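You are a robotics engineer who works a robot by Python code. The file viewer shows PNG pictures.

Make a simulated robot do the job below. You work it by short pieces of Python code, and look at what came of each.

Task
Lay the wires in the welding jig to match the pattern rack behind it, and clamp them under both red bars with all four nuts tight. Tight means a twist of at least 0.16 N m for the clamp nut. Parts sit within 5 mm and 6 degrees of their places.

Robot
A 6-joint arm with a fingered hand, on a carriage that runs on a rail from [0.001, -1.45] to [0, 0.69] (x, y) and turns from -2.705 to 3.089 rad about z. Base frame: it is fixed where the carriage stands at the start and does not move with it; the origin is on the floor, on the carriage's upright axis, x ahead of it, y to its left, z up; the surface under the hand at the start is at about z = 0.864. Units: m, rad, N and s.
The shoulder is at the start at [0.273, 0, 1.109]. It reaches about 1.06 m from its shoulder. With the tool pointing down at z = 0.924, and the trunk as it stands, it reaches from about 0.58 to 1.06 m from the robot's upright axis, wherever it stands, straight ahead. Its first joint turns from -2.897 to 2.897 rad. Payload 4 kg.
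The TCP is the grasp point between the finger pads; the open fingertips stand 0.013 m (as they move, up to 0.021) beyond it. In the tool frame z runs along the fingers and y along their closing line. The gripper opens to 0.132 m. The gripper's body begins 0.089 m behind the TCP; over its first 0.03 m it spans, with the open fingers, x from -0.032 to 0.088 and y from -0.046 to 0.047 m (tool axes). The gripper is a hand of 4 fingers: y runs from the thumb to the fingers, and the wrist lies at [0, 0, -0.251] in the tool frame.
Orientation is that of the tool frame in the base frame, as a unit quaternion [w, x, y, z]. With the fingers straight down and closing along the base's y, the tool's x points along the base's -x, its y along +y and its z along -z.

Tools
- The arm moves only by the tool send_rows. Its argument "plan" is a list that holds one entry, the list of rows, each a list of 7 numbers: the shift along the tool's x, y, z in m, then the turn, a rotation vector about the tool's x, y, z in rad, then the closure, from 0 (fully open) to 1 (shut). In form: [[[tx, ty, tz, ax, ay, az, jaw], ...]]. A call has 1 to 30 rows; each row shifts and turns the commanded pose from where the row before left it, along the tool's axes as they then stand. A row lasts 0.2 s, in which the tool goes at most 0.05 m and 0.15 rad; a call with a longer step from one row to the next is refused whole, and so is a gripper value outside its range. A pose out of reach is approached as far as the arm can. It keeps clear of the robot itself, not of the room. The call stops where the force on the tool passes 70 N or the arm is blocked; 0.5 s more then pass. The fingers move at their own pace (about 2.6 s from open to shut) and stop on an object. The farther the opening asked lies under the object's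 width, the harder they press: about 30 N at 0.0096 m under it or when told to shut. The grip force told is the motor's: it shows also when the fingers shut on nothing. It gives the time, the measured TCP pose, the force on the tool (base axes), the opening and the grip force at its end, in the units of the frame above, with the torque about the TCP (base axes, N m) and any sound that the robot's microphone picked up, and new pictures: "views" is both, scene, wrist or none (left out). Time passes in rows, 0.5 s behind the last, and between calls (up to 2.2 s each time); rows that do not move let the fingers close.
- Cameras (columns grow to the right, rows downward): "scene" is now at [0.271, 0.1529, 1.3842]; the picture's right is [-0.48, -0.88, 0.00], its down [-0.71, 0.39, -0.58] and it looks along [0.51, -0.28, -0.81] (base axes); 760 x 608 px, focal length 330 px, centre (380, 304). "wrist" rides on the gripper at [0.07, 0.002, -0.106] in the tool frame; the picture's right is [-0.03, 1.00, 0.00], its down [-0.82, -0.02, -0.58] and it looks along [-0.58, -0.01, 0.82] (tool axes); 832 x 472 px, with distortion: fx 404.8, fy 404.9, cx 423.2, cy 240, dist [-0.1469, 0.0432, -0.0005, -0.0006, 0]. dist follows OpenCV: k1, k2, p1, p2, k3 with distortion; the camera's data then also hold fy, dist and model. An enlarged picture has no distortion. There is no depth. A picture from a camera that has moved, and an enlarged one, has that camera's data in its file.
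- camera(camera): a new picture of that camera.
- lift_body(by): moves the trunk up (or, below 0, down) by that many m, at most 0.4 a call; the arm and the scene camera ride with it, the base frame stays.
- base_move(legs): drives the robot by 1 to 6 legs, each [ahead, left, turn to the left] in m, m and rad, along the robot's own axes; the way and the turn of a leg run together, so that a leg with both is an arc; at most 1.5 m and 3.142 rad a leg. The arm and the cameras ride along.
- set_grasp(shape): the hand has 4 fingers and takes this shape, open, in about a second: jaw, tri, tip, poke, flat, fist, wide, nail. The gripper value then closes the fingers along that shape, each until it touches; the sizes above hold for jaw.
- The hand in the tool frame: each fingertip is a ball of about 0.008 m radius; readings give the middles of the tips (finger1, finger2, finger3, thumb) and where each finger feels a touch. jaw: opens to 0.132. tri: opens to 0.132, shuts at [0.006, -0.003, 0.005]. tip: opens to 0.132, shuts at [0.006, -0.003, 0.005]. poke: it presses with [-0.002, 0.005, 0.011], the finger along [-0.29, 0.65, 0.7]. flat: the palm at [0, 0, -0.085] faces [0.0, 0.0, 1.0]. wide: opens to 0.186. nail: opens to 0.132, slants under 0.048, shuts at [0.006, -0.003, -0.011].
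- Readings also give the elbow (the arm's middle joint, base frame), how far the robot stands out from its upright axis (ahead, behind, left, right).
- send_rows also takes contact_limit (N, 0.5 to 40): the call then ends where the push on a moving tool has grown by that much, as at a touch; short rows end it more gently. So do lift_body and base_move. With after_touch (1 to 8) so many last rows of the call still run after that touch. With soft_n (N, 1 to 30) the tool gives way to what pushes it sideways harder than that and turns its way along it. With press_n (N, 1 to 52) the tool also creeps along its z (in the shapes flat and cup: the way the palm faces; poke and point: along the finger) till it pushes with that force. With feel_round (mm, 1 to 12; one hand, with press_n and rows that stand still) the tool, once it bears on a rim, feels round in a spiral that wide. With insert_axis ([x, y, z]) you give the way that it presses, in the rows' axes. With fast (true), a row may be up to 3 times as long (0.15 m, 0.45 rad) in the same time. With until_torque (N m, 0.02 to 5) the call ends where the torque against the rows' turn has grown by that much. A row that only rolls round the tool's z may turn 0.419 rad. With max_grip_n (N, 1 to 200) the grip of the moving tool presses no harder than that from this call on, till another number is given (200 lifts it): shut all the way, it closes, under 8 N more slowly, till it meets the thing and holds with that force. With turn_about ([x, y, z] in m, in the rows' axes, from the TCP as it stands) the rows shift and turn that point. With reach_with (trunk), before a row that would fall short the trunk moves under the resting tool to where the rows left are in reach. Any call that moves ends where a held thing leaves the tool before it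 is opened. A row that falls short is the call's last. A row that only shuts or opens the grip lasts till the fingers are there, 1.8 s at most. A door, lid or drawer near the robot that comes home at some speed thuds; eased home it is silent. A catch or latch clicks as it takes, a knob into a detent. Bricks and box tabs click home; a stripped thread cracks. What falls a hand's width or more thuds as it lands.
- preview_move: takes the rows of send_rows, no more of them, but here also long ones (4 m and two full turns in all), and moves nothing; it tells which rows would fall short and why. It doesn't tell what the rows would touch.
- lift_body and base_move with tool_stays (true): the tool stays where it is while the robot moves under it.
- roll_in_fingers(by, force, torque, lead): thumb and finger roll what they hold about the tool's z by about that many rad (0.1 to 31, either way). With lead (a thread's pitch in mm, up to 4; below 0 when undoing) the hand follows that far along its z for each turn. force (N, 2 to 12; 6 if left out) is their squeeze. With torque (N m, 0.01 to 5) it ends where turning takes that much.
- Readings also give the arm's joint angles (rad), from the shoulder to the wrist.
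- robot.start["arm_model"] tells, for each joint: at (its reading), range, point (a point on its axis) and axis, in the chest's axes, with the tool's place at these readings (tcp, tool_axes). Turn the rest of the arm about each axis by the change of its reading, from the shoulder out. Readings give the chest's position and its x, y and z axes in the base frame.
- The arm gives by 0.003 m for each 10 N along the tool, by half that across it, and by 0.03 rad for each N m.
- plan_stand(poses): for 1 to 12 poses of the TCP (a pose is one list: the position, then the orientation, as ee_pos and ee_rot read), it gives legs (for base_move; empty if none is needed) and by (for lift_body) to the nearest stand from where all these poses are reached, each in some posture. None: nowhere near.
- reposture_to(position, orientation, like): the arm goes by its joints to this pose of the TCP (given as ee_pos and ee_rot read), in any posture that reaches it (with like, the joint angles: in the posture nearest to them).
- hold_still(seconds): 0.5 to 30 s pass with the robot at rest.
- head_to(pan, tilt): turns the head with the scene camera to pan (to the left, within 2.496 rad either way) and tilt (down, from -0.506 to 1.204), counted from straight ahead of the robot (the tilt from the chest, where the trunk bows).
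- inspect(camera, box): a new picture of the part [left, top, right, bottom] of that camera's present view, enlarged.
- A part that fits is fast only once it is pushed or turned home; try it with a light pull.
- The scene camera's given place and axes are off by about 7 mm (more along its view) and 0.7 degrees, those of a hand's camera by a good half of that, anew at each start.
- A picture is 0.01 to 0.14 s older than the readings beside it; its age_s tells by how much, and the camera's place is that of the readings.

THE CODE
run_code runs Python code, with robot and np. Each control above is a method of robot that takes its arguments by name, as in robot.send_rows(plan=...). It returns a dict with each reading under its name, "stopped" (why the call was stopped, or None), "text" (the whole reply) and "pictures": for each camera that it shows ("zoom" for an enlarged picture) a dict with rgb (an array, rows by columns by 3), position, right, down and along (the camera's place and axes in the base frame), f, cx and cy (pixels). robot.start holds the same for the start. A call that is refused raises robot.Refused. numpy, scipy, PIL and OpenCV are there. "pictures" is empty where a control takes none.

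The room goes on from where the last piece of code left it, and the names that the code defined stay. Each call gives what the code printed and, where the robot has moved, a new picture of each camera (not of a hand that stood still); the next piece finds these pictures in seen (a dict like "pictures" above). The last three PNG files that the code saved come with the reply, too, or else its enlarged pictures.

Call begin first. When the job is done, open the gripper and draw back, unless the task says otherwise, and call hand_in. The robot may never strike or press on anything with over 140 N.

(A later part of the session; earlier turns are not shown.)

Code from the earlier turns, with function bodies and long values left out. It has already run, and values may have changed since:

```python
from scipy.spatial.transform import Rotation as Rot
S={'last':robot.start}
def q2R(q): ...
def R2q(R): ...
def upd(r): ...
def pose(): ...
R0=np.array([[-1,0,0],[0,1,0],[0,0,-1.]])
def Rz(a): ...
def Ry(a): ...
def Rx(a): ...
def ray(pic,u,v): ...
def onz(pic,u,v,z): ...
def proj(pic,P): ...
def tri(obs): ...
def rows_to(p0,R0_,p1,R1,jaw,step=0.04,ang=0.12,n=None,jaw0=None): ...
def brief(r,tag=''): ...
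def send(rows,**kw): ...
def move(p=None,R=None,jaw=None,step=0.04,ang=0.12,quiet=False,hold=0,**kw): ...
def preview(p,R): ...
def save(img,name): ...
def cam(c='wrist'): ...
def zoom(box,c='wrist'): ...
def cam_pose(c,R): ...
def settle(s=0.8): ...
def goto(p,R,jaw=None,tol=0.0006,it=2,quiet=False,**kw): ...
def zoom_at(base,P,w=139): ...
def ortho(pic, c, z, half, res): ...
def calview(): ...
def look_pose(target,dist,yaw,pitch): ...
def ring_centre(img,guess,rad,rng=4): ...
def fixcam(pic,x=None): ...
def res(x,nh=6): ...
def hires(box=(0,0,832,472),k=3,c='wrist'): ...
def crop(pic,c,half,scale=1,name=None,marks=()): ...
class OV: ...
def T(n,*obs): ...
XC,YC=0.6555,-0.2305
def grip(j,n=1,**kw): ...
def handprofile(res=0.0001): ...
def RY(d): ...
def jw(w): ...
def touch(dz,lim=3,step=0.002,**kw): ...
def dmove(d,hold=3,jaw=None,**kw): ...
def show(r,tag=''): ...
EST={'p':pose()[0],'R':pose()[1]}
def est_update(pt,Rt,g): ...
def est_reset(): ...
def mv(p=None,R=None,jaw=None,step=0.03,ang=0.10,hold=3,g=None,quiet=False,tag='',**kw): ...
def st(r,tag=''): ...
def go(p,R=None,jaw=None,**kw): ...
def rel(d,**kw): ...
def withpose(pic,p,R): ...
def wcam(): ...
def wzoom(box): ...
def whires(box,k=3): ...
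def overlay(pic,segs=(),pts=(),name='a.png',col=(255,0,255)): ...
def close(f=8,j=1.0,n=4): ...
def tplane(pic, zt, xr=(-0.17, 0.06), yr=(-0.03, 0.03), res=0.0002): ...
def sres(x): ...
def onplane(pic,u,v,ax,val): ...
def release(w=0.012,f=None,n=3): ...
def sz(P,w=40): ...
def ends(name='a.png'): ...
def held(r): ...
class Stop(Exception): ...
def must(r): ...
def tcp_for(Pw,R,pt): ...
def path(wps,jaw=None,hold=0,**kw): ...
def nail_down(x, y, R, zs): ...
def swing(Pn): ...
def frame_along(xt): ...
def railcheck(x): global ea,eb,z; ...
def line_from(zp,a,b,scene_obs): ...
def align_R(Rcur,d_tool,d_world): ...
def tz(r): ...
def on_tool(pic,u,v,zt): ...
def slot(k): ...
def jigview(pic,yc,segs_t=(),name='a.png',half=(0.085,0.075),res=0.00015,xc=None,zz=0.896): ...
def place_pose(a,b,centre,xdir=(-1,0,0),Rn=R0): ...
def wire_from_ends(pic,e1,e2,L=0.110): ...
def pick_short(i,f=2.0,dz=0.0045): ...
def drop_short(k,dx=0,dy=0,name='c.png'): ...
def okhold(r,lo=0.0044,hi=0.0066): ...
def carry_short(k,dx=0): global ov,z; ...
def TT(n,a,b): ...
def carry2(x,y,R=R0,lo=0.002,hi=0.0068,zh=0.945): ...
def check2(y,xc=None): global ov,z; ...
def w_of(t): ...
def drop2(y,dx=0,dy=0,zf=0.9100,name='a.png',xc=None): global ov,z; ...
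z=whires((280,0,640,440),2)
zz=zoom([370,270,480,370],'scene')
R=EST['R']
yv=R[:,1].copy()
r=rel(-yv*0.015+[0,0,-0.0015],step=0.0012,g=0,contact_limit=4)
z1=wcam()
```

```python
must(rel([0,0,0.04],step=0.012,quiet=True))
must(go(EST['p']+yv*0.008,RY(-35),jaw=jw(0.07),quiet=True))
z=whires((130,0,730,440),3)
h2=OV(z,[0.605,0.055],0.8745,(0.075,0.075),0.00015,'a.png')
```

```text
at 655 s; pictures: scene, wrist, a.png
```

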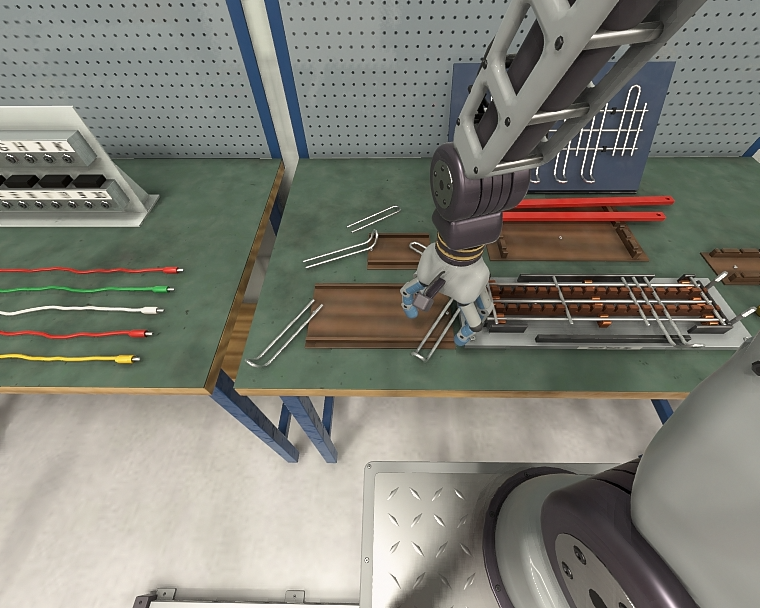

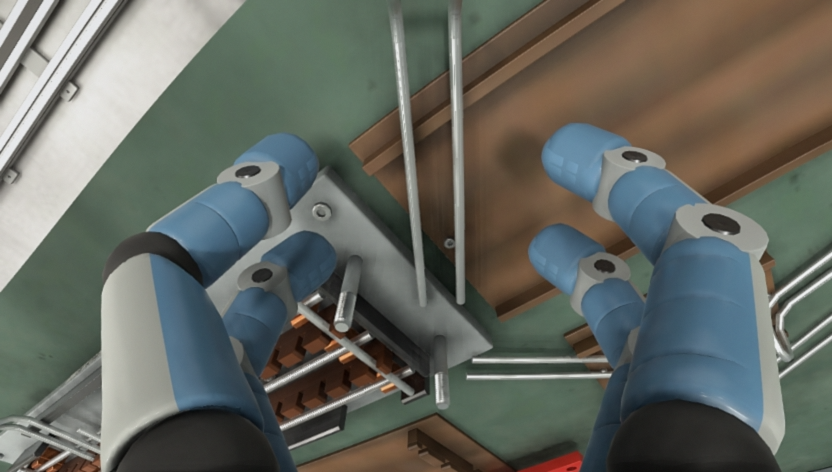

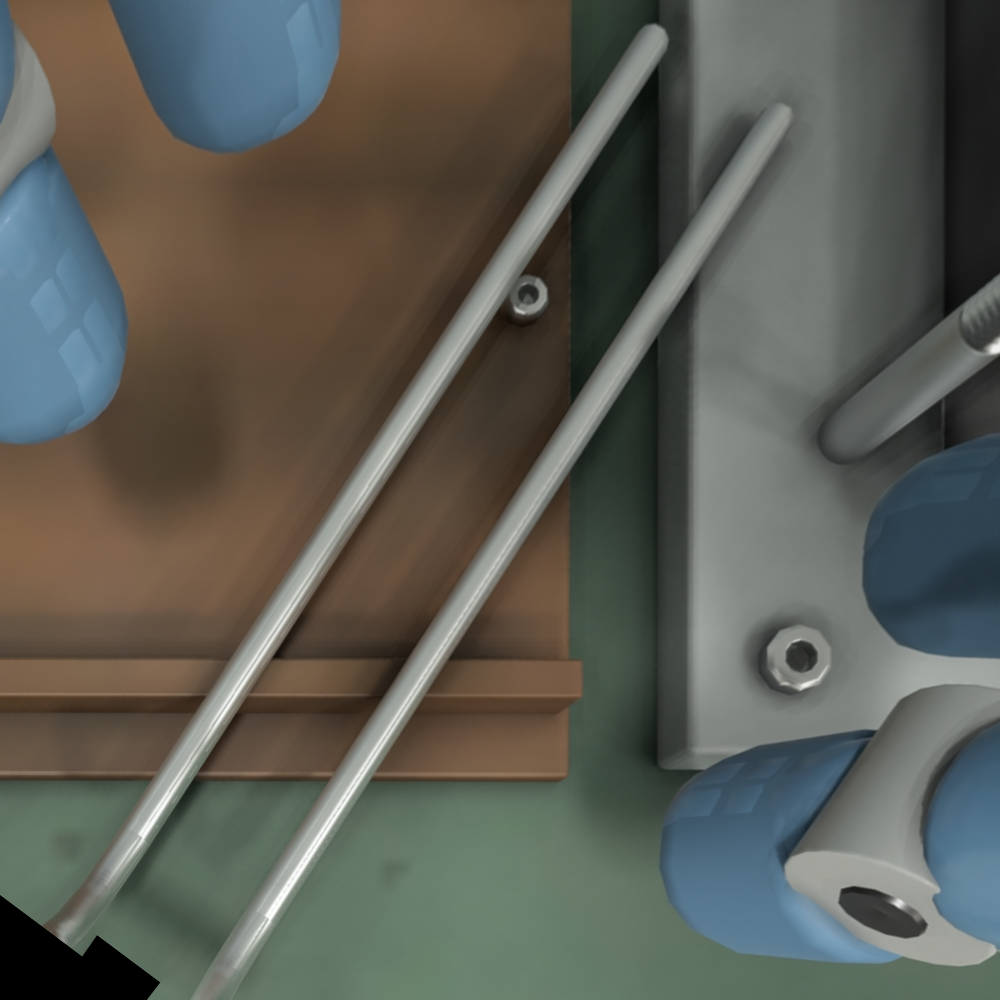

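```python
E=(h2.at(655,44,0.8742)+h2.at(779,122,0.8735))/2; B=(h2.at(135,835,0.8763)+h2.at(261,917,0.8763))/2
d=(E-B)/np.linalg.norm(E-B); R=frame_along(-d); print(E,B,np.degrees(np.arctan2(d[1],d[0])))
s2_=0.0892; g=E-d*s2_; print([np.round((g+R@[x,y,0])[0],4) for x,y in ((0.018,-0.0205),(-0.018,-0.025),(0.018,0.0205))])
tcp=g-R@[0,0.0002,0.0063]; print(tcp)
must(go(tcp+[0,0,0.02],R,jaw=jw(0.034),step=0.01,quiet=True))
r=must(mv(tcp,R,step=0.0015,contact_limit=2.5,g=0.1))
r=close(3,j=jw(0.022),n=6); print(tz(r))
```

```text
[0.6681 0.0221 0.8739] [0.5484 0.1004 0.8763] -33.208432600954374
[np.float64(0.5672), np.float64(0.5948), np.float64(0.5896)]
[0.5934 0.0707 0.8817]
 est [0.5934 0.0705 0.8817] rpy [  0.    1.  -33.2] rd [0.5927, 0.0689, 0.8817] F [0.36, 0.31, -0.27] T [-0.01, 0.02, 0.0] w 0.0327 g 0.0  
close est [0.5934 0.0705 0.8817] rpy [  0.    1.  -33.2] rd [0.5927, 0.0689, 0.8817] F [-0.14, -0.22, -0.12] T [-0.01, -0.02, 0.01] w 0.0235 g 3.0 {'touch': [[0.0178, 0.0137, 0.006], [-0.0179, 0.014, 0.0062], [-0.0181, -0.0123, 0.0046], [0.0181, -0.0132, 0.0047]]} 
[[0.0177, 0.0198, 0.0052], [-0.0172, 0.0214, 0.0048], [-0.0177, -0.0191, 0.0053], [0.0173, -0.0192, 0.0046]]
[0.0054 4.    ]
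at 663 s; pictures: scene, wrist
```

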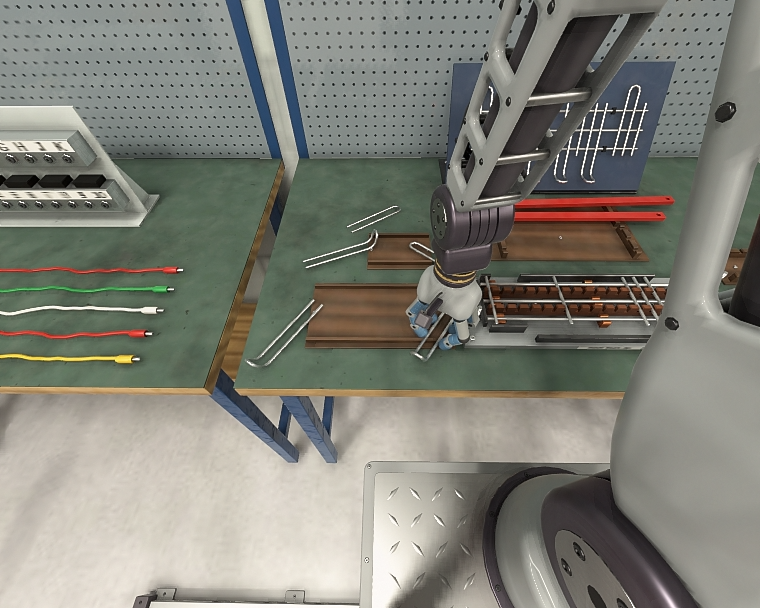

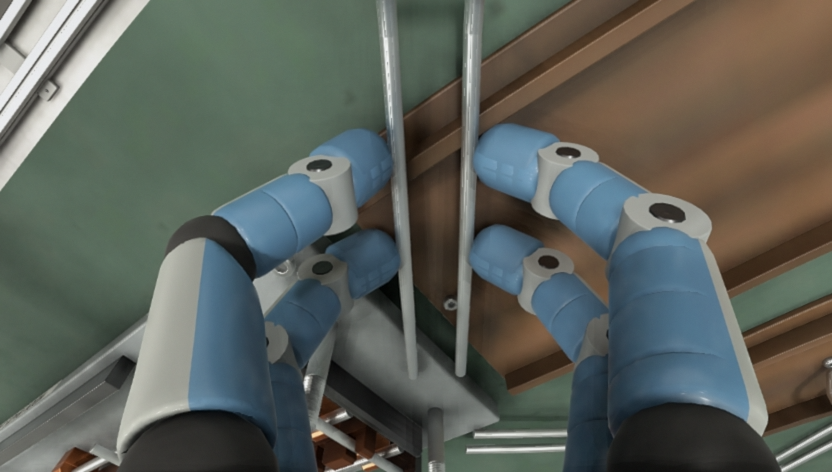

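```python
def tzs(r): return [None if a is None else a[2] for a in r.get('touch',[None]*4)]
for i in range(4):
    r=rel([0,0,0.0015],step=0.0015,hold=1,quiet=True,g=0); print(tzs(r),r['gripper_width'],r['grasp_force'],r['contact_force'])
    t=tzs(r)
    if None in t or abs((t[0]+t[1])-(t[2]+t[3]))/2>0.003: break
```

```text
[0.0061, 0.0056, 0.0046, 0.0047] 0.0235 3.4 [-0.2, -0.2, -0.5]
[0.0066, 0.0059, 0.0048, 0.0049] 0.0235 3.3 [-1.0, -0.1, 0.1]
[0.0061, 0.006, 0.0045, 0.0042] 0.0235 2.9 [0.1, 0.7, -1.5]
[0.0063, 0.0053, 0.0055, 0.0056] 0.0235 3.3 [-0.5, -0.1, -1.0]
at 665 s; pictures: scene, wrist
```

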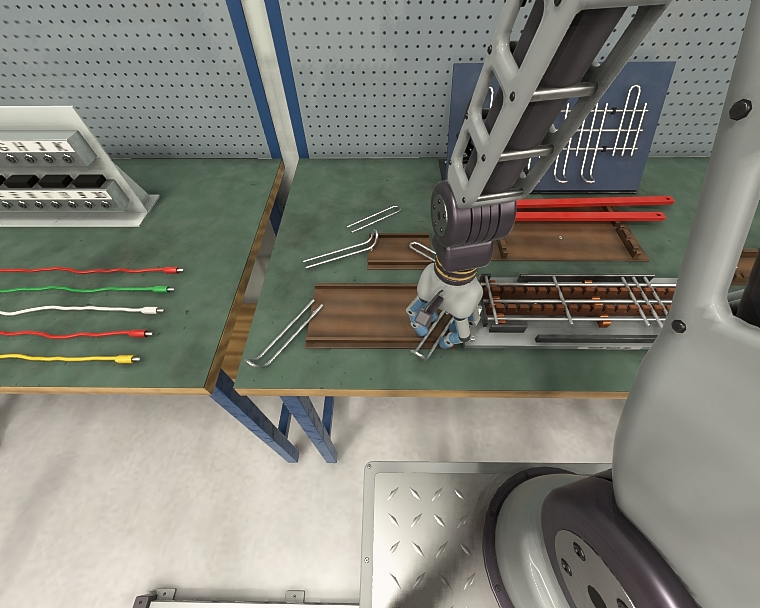

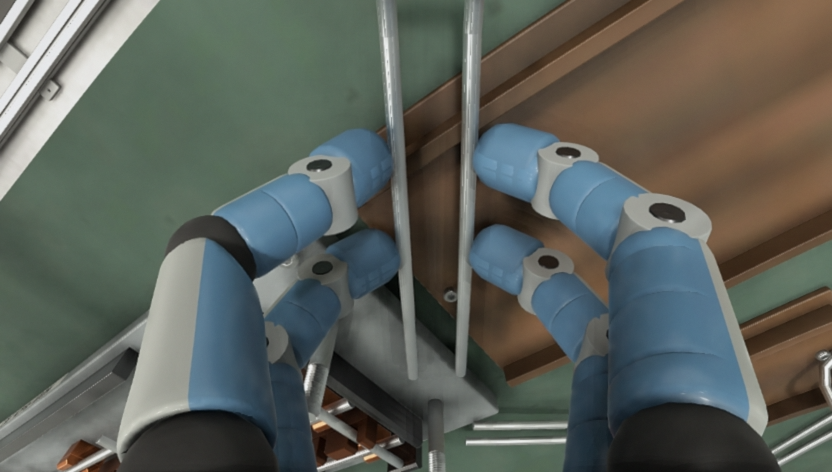

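```python
def ok2(r,lo=0.0035,hi=0.0072,dm=0.0025):
    t=tzs(r); print(t,r['gripper_width'])
    return None not in t and lo<np.mean(t)<hi and abs((t[0]+t[1])-(t[2]+t[3]))/2<dm
def carry2(x,y,R=R0,zh=0.942,**kw):
    p=EST['p'].copy()
    r=must(mv([p[0],p[1],zh],step=0.008,hold=0,quiet=True))
    if not ok2(r,**kw): raise Stop('bad hold')
    r=must(mv([x,y,zh],R,step=0.02,ang=0.06,hold=0,quiet=True)); ok2(r)
    r=must(go([x,y,0.914],R,step=0.008)); ok2(r)
r=must(rel([0,0,0.004],step=0.002,hold=0,quiet=True))
r=must(mv([0.618,0.14,0.892],R0,step=0.008,ang=0.05,hold=2,quiet=True))
if ok2(r):
    carry2(XC+0.0545-s2_,slot(10.5)+0.001); check2(slot(10.5))
```

```text
[0.0057, 0.0059, 0.0058, 0.0044] 0.0235
[0.0052, 0.006, 0.006, 0.0047] 0.0235
[0.0066, 0.0066, 0.0059, 0.0066] 0.0235
 est [ 0.6213 -0.263   0.9139] rpy [-0.  -0.1  0.1] rd [0.6227, -0.2644, 0.9135] F [0.16, -0.13, -0.61] T [0.01, -0.01, 0.0] w 0.0235 g 3.1 {'touch': [[0.0184, 0.0138, 0.0059], [-0.0182, 0.0136, 0.0059], [-0.0182, -0.0133, 0.0063], [0.018, -0.0126, 0.0053]]} 
[0.0059, 0.0059, 0.0063, 0.0053] 0.0235
at 678 s; pictures: scene, wrist, a.png
```

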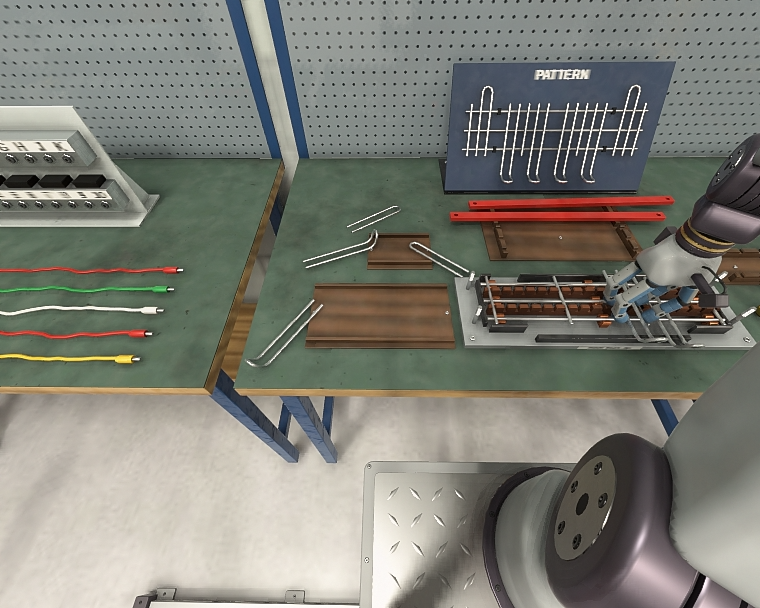

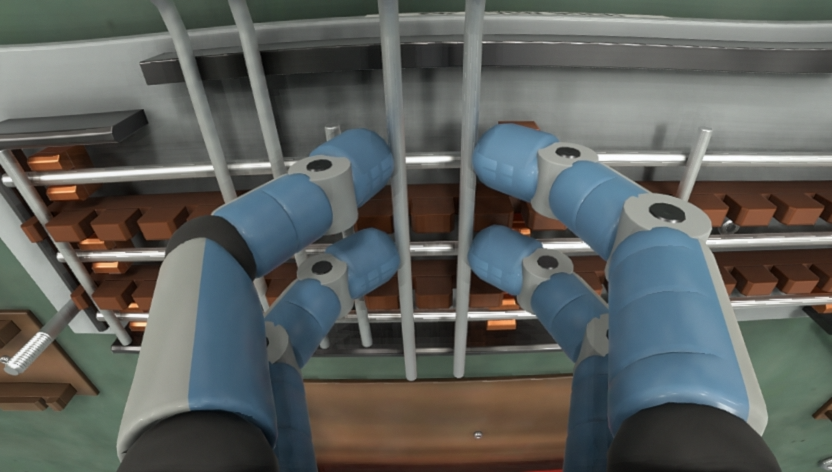

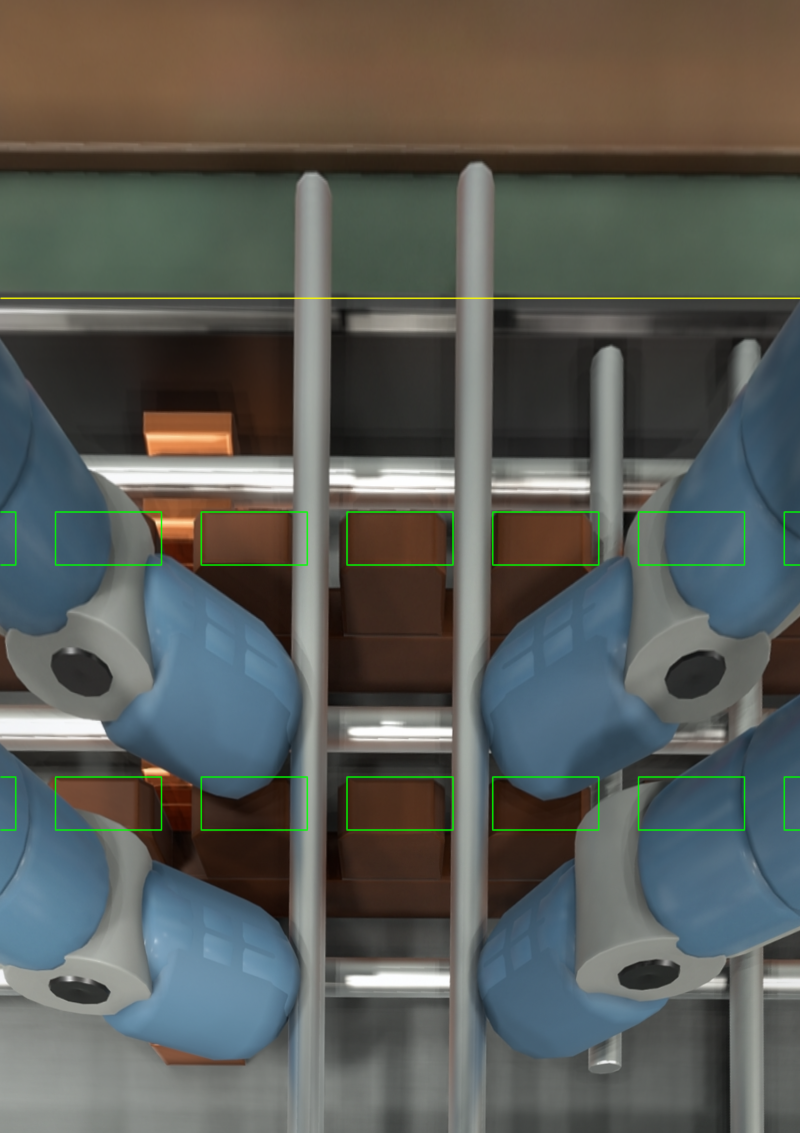

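```python
drop2(slot(10.5),0.0,-0.0003)
```

```text
est [ 0.623  -0.2641  0.9111] rpy [-0.1 -0.3  0.2] rd [0.623, -0.2641, 0.9111] F [-0.4, -0.1, 0.1] T [-0.01, 0.0, 0.02] w 0.0237 g 3.3 {'touch': [[0.0185, 0.0135, 0.0063], [-0.0177, 0.014, 0.0058], [-0.0186, -0.0143, 0.0081], [0.0181, -0.0136, 0.0061]]} stopped in row 4: the force on the tool changed by as much as was asked; the commanded pose now lies on the row's line, as far along as the tool got
open est [ 0.623  -0.2641  0.9111] rpy [-0.1 -0.3  0.2] rd [0.623, -0.2641, 0.9111] F [0.11, -0.14, 0.17] T [0.0, 0.0, -0.02] w 0.0327 g 0.0
at 685 s; pictures: scene, wrist, a.png
```

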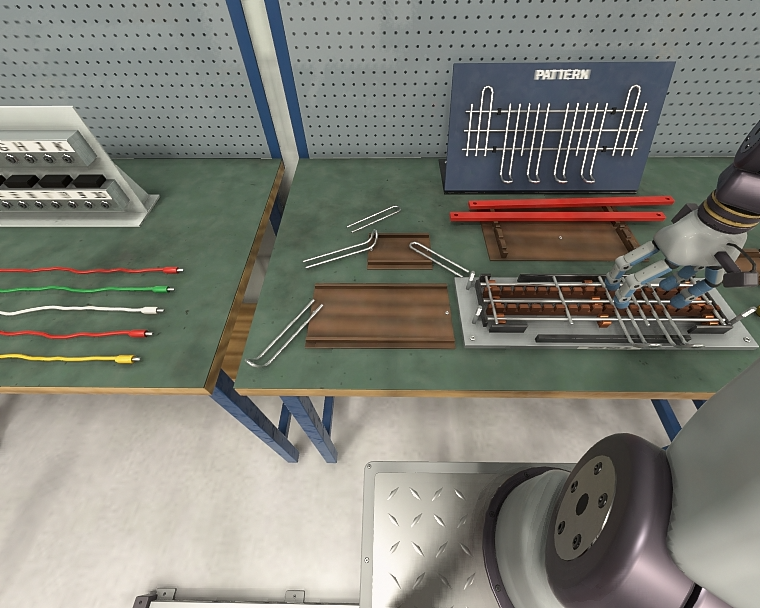

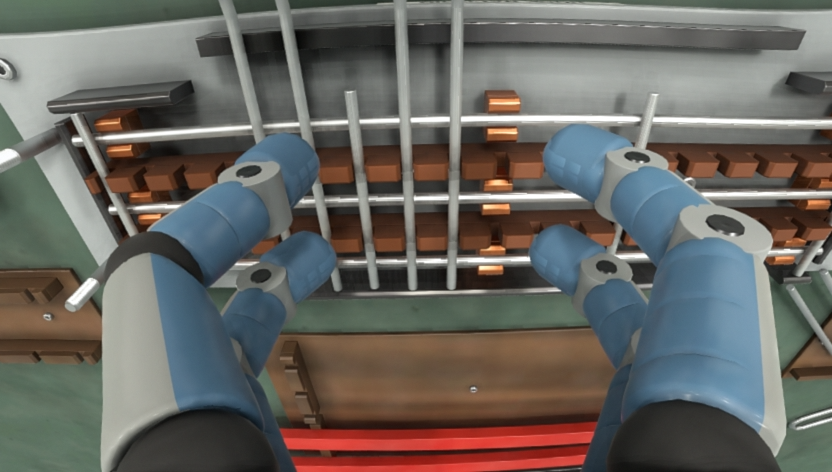

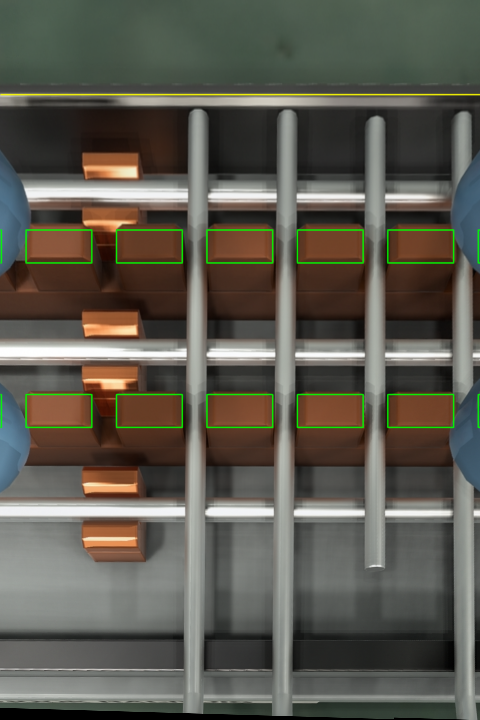

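```python
must(mv([0.62,-0.2,0.99],R0,quiet=True,hold=0))
upd(robot.set_grasp(shape='nail')); S['jaw']=0
E=np.array([0.6612,0.2971,0.870]); yaw=-33.3
d=np.array([np.cos(np.radians(yaw)),np.sin(np.radians(yaw)),0]); R=frame_along(-d); g=E-d*0.108
must(mv([0.62,0.15,0.99],R0,quiet=True,hold=0))
must(go([g[0],g[1],0.96],R,jaw=jw(0.038),quiet=True))
must(go([g[0],g[1],0.905],R,step=0.015))
z=whires((130,0,730,440),3)
h3=OV(z,[0.595,0.335],0.866,(0.085,0.075),0.00017,'a.png')
```

```text
est [0.5708 0.3564 0.9044] rpy [ -0.   -0.  -33.4] rd [0.5705, 0.3566, 0.9025] F [0.15, 0.12, -0.25] T [0.0, -0.04, 0.03] w 0.0377 g 0.1
at 695 s; pictures: scene, wrist, a.png
```

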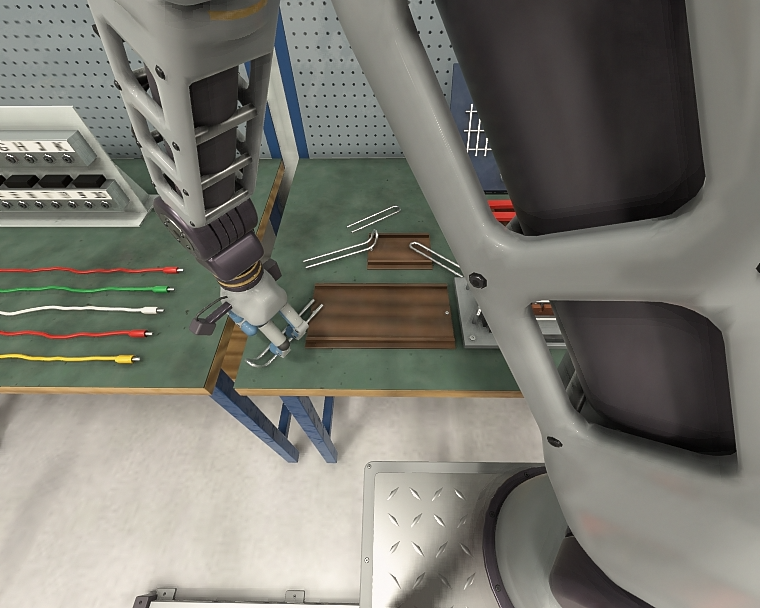

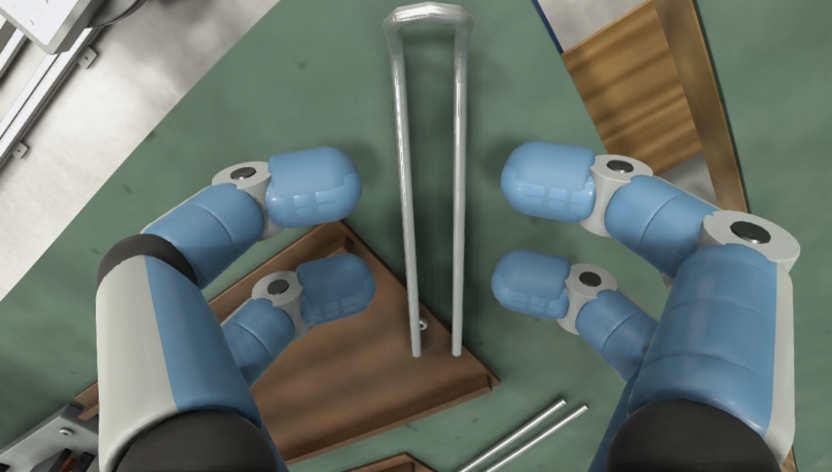

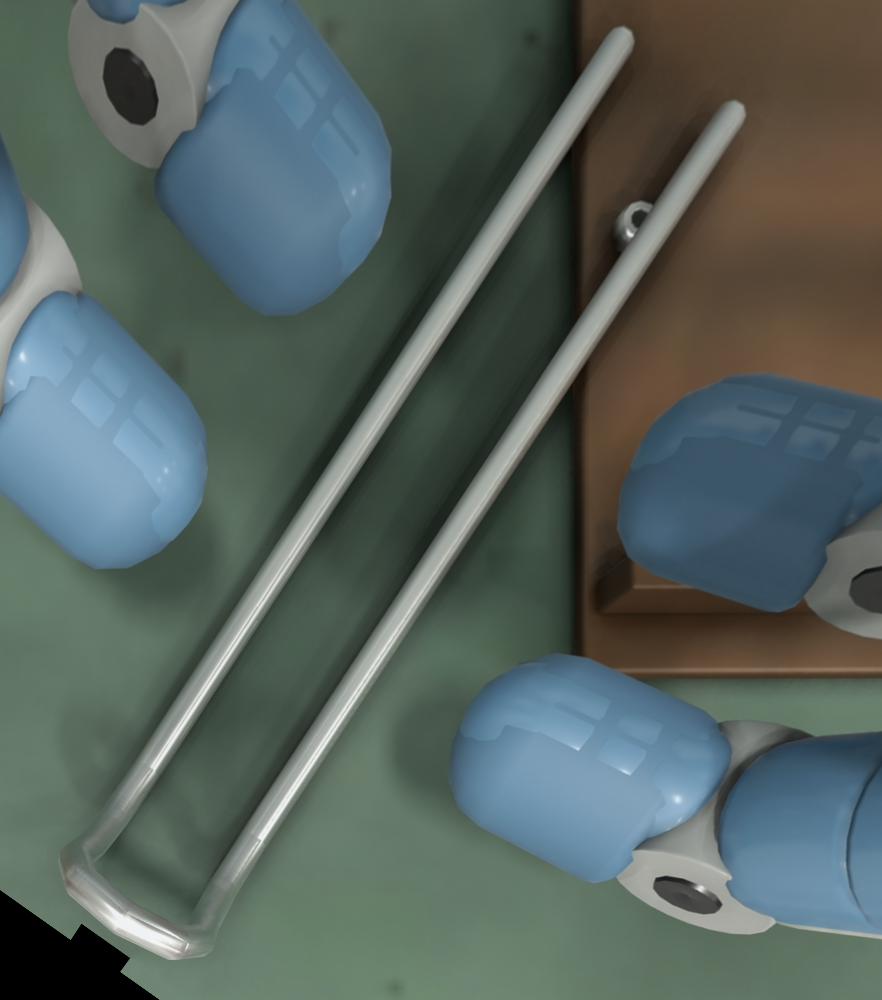

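```python
E=(h3.at(622,44,0.870)+h3.at(733,118,0.870))/2; B=(h3.at(145,775,0.8635)+h3.at(256,842,0.8635))/2
d=(E-B); d[2]=0; d/=np.linalg.norm(d); R=frame_along(-d); print(E,B,np.degrees(np.arctan2(d[1],d[0])))
for c in (h3.at(598,612,0.8637),h3.at(580,675,0.8637)): print('corner s,off',(E-c)@d,(c-E)@R[:,1])
s3_=0.110; g=E-d*s3_-R[:,1]*0.0007
must(go([g[0],g[1],0.880],R,step=0.008,quiet=True))
r=nail_down(g[0],g[1],R,0.8607)
```

```text
[0.6621 0.2975 0.87  ] [0.5431 0.3756 0.8635] -33.27080882615414
corner s,off 0.07639074039144328 -0.03876879404879805
corner s,off 0.08718957207539733 -0.04213751065525138
 est [0.5685 0.3567 0.8568] rpy [  0.2   0.2 -33.2] rd [0.5685, 0.3567, 0.8568] F [-0.5, 0.0, -0.6] T [0.04, 0.04, -0.02] w 0.0377 g 0.0  stopped in row 10: the force on the tool changed by as much as was asked; the commanded pose now lies on the row's line, as far along as the tool got
press est [0.5692 0.3571 0.8564] rpy [  0.    0.  -33.3] rd [0.5687, 0.357, 0.8564] F [-0.6, -0.42, 2.68] T [-0.01, -0.03, 0.04] w 0.0378 g 0.1 {'touch': [[0.0172, 0.0216, -0.0029], [-0.0191, 0.022, -0.0031], [-0.0187, -0.0218, -0.0033], None]}
at 703 s; pictures: scene, wrist
```

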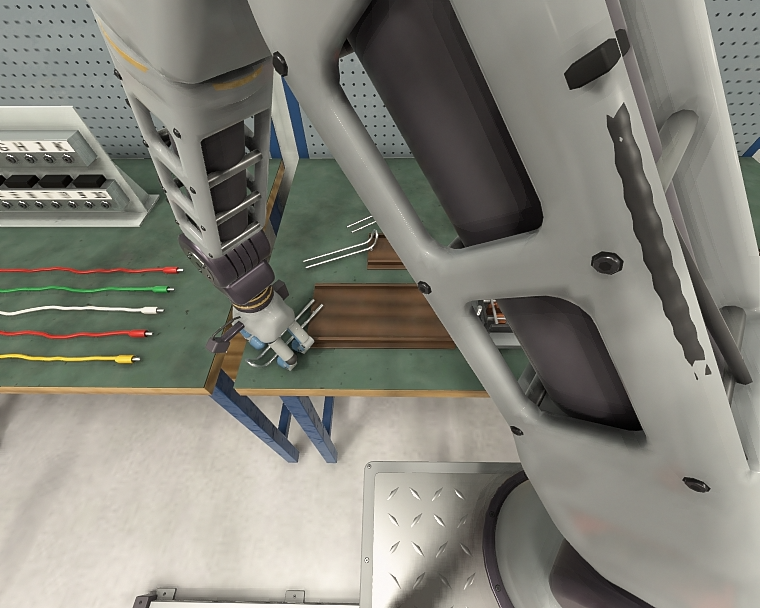

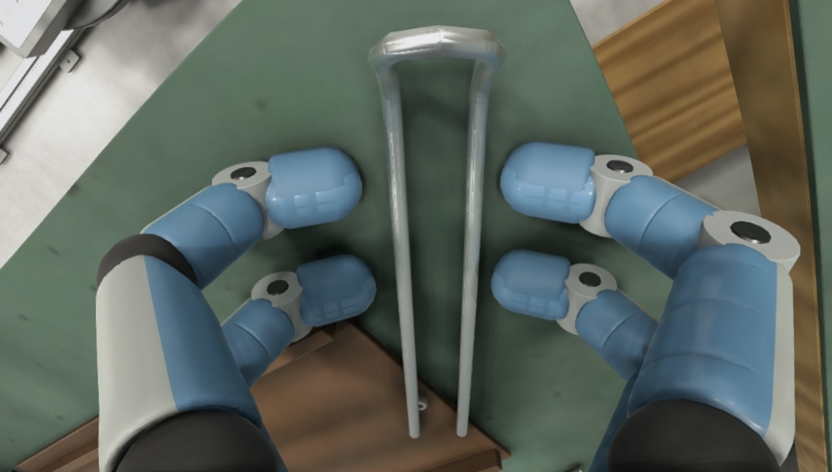

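```python
def nail_shut(w=0.019,f=4):
    r=send([[0,0,0,0,0,0,jw(w)]]*6,press_n=3,max_grip_n=f); st(r,'shut'); return r
r=nail_shut()
p0=EST['p'].copy()
r=path([(p0+[0,0,0.008],R,2)],hold=1)
if held(r) and not r['stopped']:
    r=path([([p0[0],p0[1],0.877],R,2),([0.7115-s3_,0.2065,0.877],R0,9),([0.7115-s3_,0.2065,0.8718],R0,2)],hold=1)
    z=wcam()
    if not r['stopped']:
        release(0.038)
        rel([0,0,0.05],step=0.015)
    save(z['rgb'],'a.png')
```

```text
shut est [0.5692 0.3571 0.8564] rpy [  0.    0.  -33.3] rd [0.5687, 0.3566, 0.8566] F [-0.02, -0.17, 3.0] T [0.0, -0.01, -0.02] w 0.0231 g 4.1 {'touch': [[0.0178, 0.0123, -0.0077], [-0.0188, 0.0126, -0.0092], [-0.0189, -0.0135, -0.0092], [0.0179, -0.0141, -0.0079]]} 
path est [0.5691 0.3573 0.8642] rpy [  0.    0.  -33.3] rd [0.5687, 0.3581, 0.8633] F [-1.1, 0.0, 0.0] T [0.02, 0.01, 0.0] w 0.0222 g 3.9 {'touch': [[0.0179, 0.0117, -0.0042], [-0.0203, 0.0134, -0.0048], [-0.0157, -0.0144, -0.0058], [0.0215, -0.0154, -0.0049]]} 
path est [0.6014 0.2064 0.8717] rpy [-0.1 -0.  -0. ] rd [0.601, 0.2061, 0.8713] F [-0.3, 0.8, -0.7] T [0.0, 0.01, 0.01] w 0.0217 g 4.0 {'touch': [[0.0171, 0.0114, -0.0047], [-0.0205, 0.013, -0.0052], [-0.0167, -0.0146, -0.0051], [0.0213, -0.0147, -0.0053]]} 
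open est [0.6014 0.2064 0.8717] rpy [-0.1 -0.  -0. ] rd [0.601, 0.2061, 0.8713] F [-0.03, -0.08, 0.07] T [0.03, 0.02, 0.0] w 0.0368 g 0.0  
 est [0.6013 0.2061 0.9216] rpy [-0.1 -0.  -0.1] rd [0.6011, 0.2052, 0.9212] F [-0.12, 0.14, 0.48] T [0.0, 0.02, 0.0] w 0.0368 g 0.2
at 712 s; pictures: scene, wrist, a.png
```

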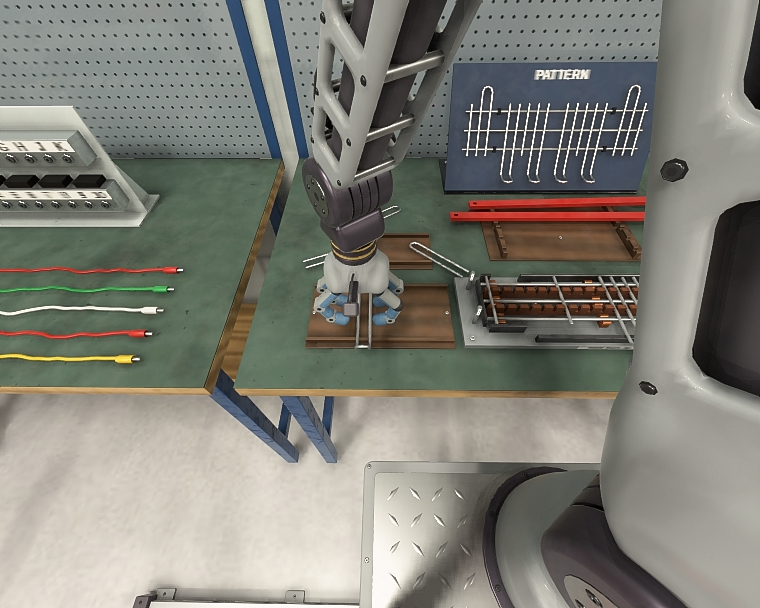

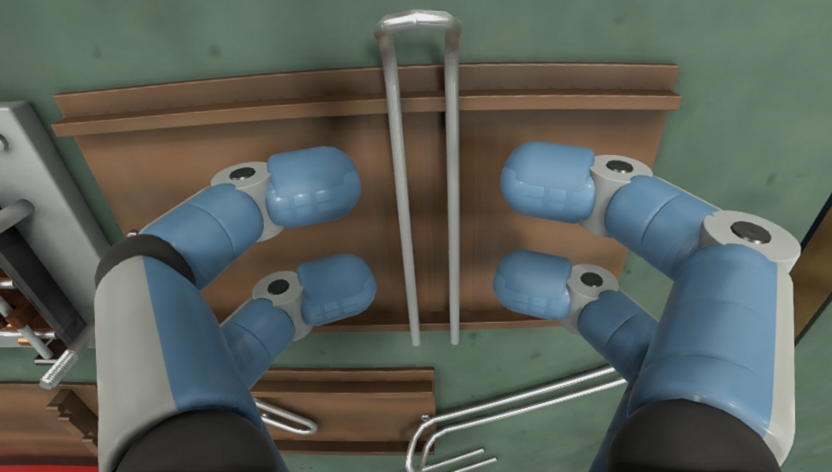

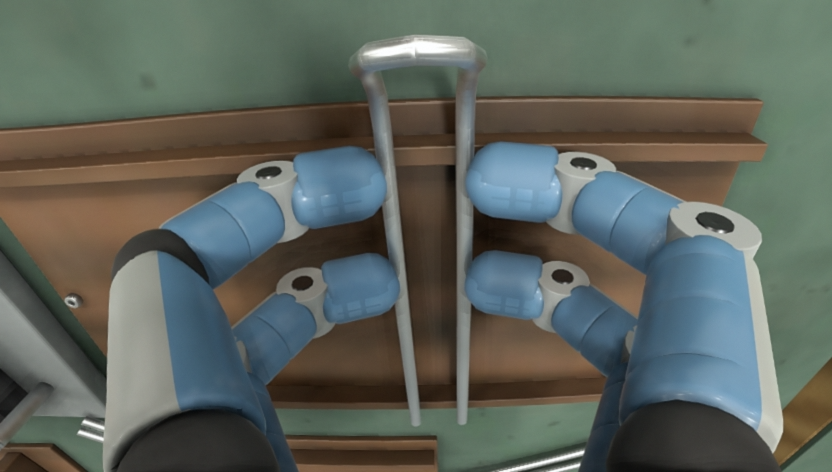

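```python
E=np.array([0.7661,0.3387,0.865]); d=np.array([-0.388,0.922,0]); R=frame_along(d); g=E-d*0.093
print(Rot.from_matrix(R@R0.T).as_euler('xyz',degrees=True))
must(mv([0.62,0.21,0.97],R0,quiet=True,hold=0))
must(go([g[0],g[1],0.96],R,jaw=jw(0.038),quiet=True))
must(go([g[0],g[1],0.925],R,step=0.015))
z=whires((130,0,730,440),3)
h4=OV(z,[0.80,0.255],0.866,(0.075,0.095),0.00019,'a.png')
```

```text
[  0.       0.     -67.1775]
 est [0.8019 0.253  0.925 ] rpy [  0.    0.  -67.1] rd [0.801, 0.2531, 0.9251] F [0.35, 0.11, -0.31] T [0.01, 0.02, 0.02] w 0.0368 g 0.1
at 719 s; pictures: scene, wrist, a.png
```

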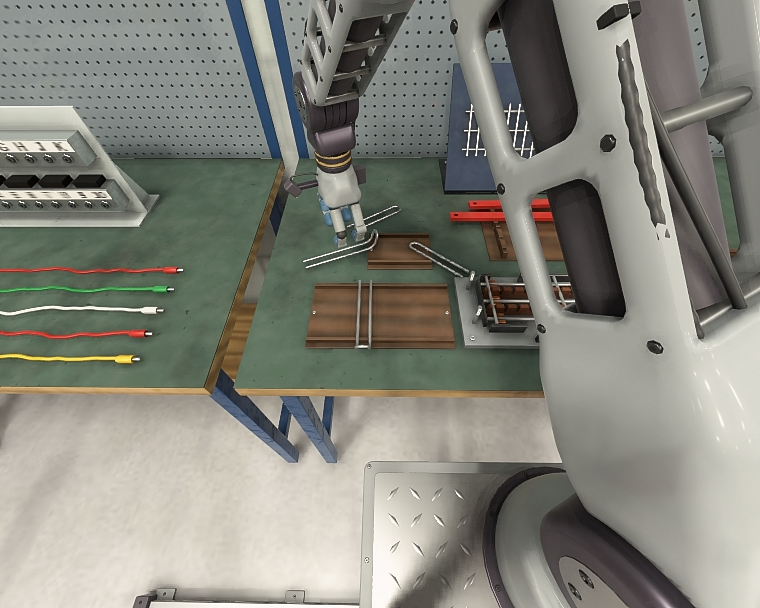

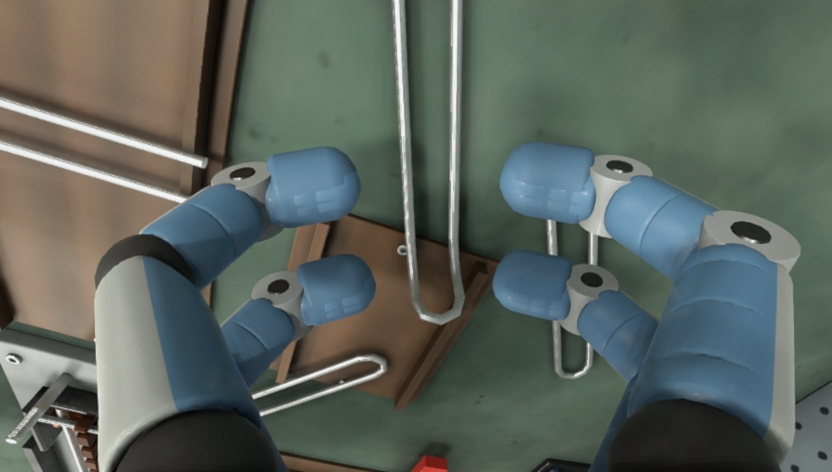

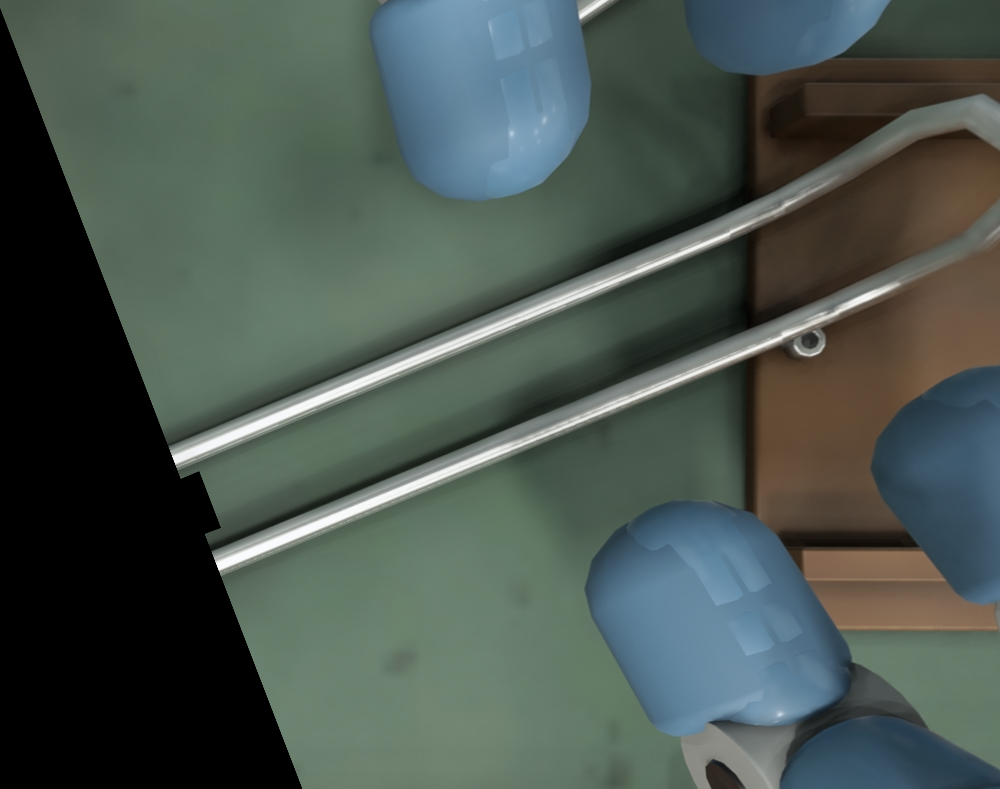

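```python
A=(h4.at(175,460,0.864)+h4.at(218,564,0.8655))/2; B=(h4.at(700,243,0.866)+h4.at(745,347,0.868))/2
d=A-B; d[2]=0; d/=np.linalg.norm(d); R=frame_along(d); print(A,B,Rot.from_matrix(R@R0.T).as_euler('xyz',degrees=True))
s4_=0.093; g=A+d*((E-A)@d)-d*s4_-R[:,1]*0.0007; print(g)
must(go([g[0],g[1],0.880],R,step=0.010,quiet=True))
r=nail_down(g[0],g[1],R,0.8607)
if abs(EST['p'][2]-0.857)<0.002:
    r=nail_shut()
    p0=EST['p'].copy()
    r=path([(p0+[0,0,0.008],R,2)],hold=1)
    if held(r) and not r['stopped']:
        r=path([([p0[0],p0[1],0.880],R,2),([0.775,0.16,0.880],RY(-100),6),([0.7115-s4_,0.115,0.880],RY(-180),12),([0.7115-s4_,0.115,0.8718],RY(-180),2)],hold=1)
        z=wcam()
        if not r['stopped']:
            release(0.038)
            rel([0,0,0.06],step=0.015)
        save(z['rgb'],'a.png')
```

```text
[0.7778 0.3127 0.8648] [0.8187 0.2134 0.867 ] [  0.       0.     -67.5838]
[0.8017 0.2528 0.8648]
 est [0.8021 0.2537 0.8564] rpy [  0.    0.  -67.6] rd [0.8021, 0.2537, 0.8564] F [-0.1, -0.9, -0.5] T [-0.02, 0.0, 0.03] w 0.038 g 0.0  stopped in row 10: the force on the tool changed by as much as was asked; the commanded pose now lies on the row's line, as far along as the tool got
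press est [0.8018 0.2532 0.8562] rpy [  0.    0.  -67.6] rd [0.8019, 0.2537, 0.8562] F [-0.2, -0.12, 3.0] T [-0.05, 0.0, -0.02] w 0.0379 g 0.0 {'touch': [None, [-0.0194, 0.023, -0.0027], [-0.0191, -0.0231, -0.0024], [0.0179, -0.0263, -0.0027]]} 
shut est [0.8018 0.2532 0.8562] rpy [  0.    0.  -67.6] rd [0.8017, 0.2531, 0.8566] F [-0.4, -0.01, 2.3] T [0.01, -0.02, 0.0] w 0.0236 g 4.2 {'touch': [[0.0184, 0.0125, -0.0074], [-0.0196, 0.013, -0.0081], [-0.0181, -0.0135, -0.0095], [0.0176, -0.0133, -0.0104]]} 
path est [0.8019 0.2531 0.8641] rpy [  0.    0.  -67.6] rd [0.8025, 0.252, 0.8636] F [-0.7, -0.4, -0.7] T [0.0, -0.02, -0.02] w 0.0229 g 4.2 {'touch': [[0.0152, 0.0135, -0.005], [-0.0213, 0.0129, -0.0049], [-0.0178, -0.0131, -0.0104], [0.0177, -0.0143, -0.0087]]} 
path est [0.7911 0.2178 0.8791] rpy [ -0.   -0.2 -79.3] rd [0.7911, 0.2178, 0.8791] F [0.3, 0.2, 0.0] T [0.0, 0.0, -0.01] w 0.022 g 4.2 {'touch': [None, [-0.0218, 0.0137, -0.0025], [-0.0175, -0.012, -0.0106], None]} stopped in row 6: the held thing left the tool; the commanded pose is now the measured one
at 730 s; pictures: scene, wrist, a.png
```

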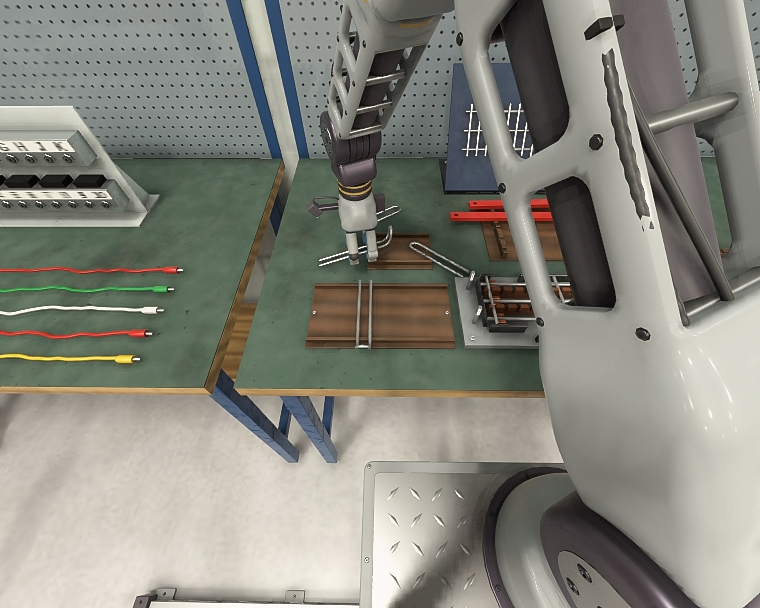

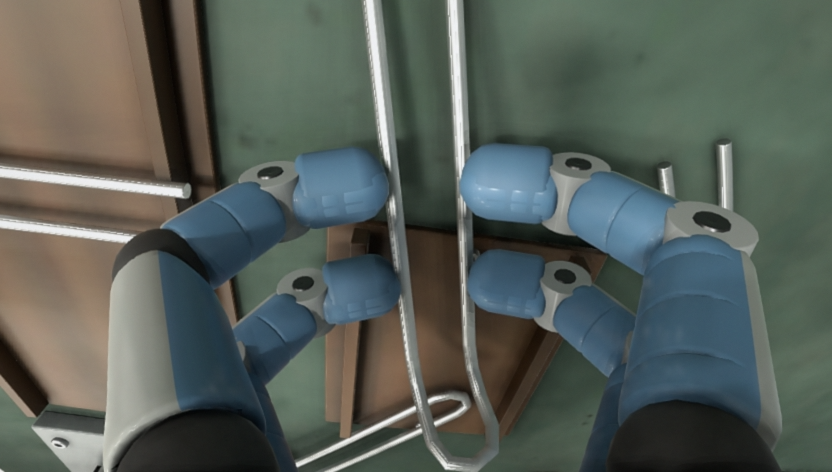

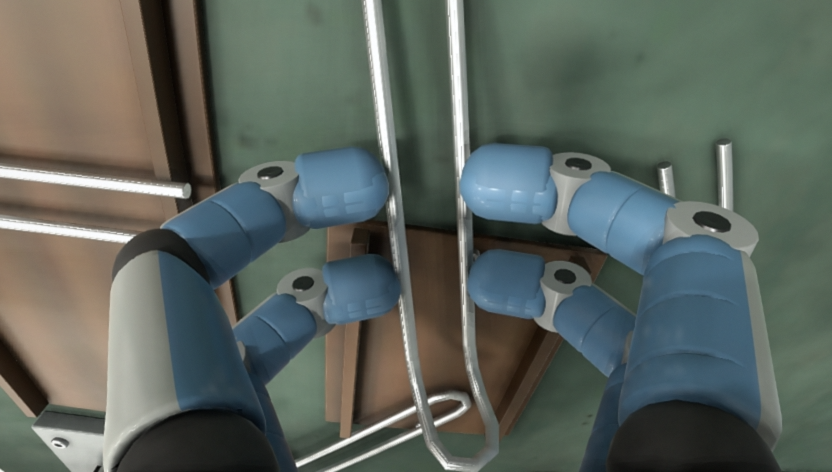

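```python
import inspect as _i
print(pose())
```

```text
(array([0.7911, 0.2178, 0.8791]), array([[-0.1859,  0.9826,  0.0003],
       [ 0.9826,  0.1859, -0.0028],
       [-0.0028, -0.0003, -1.    ]]))
at 730 s; pictures: none, as the robot has not moved
```

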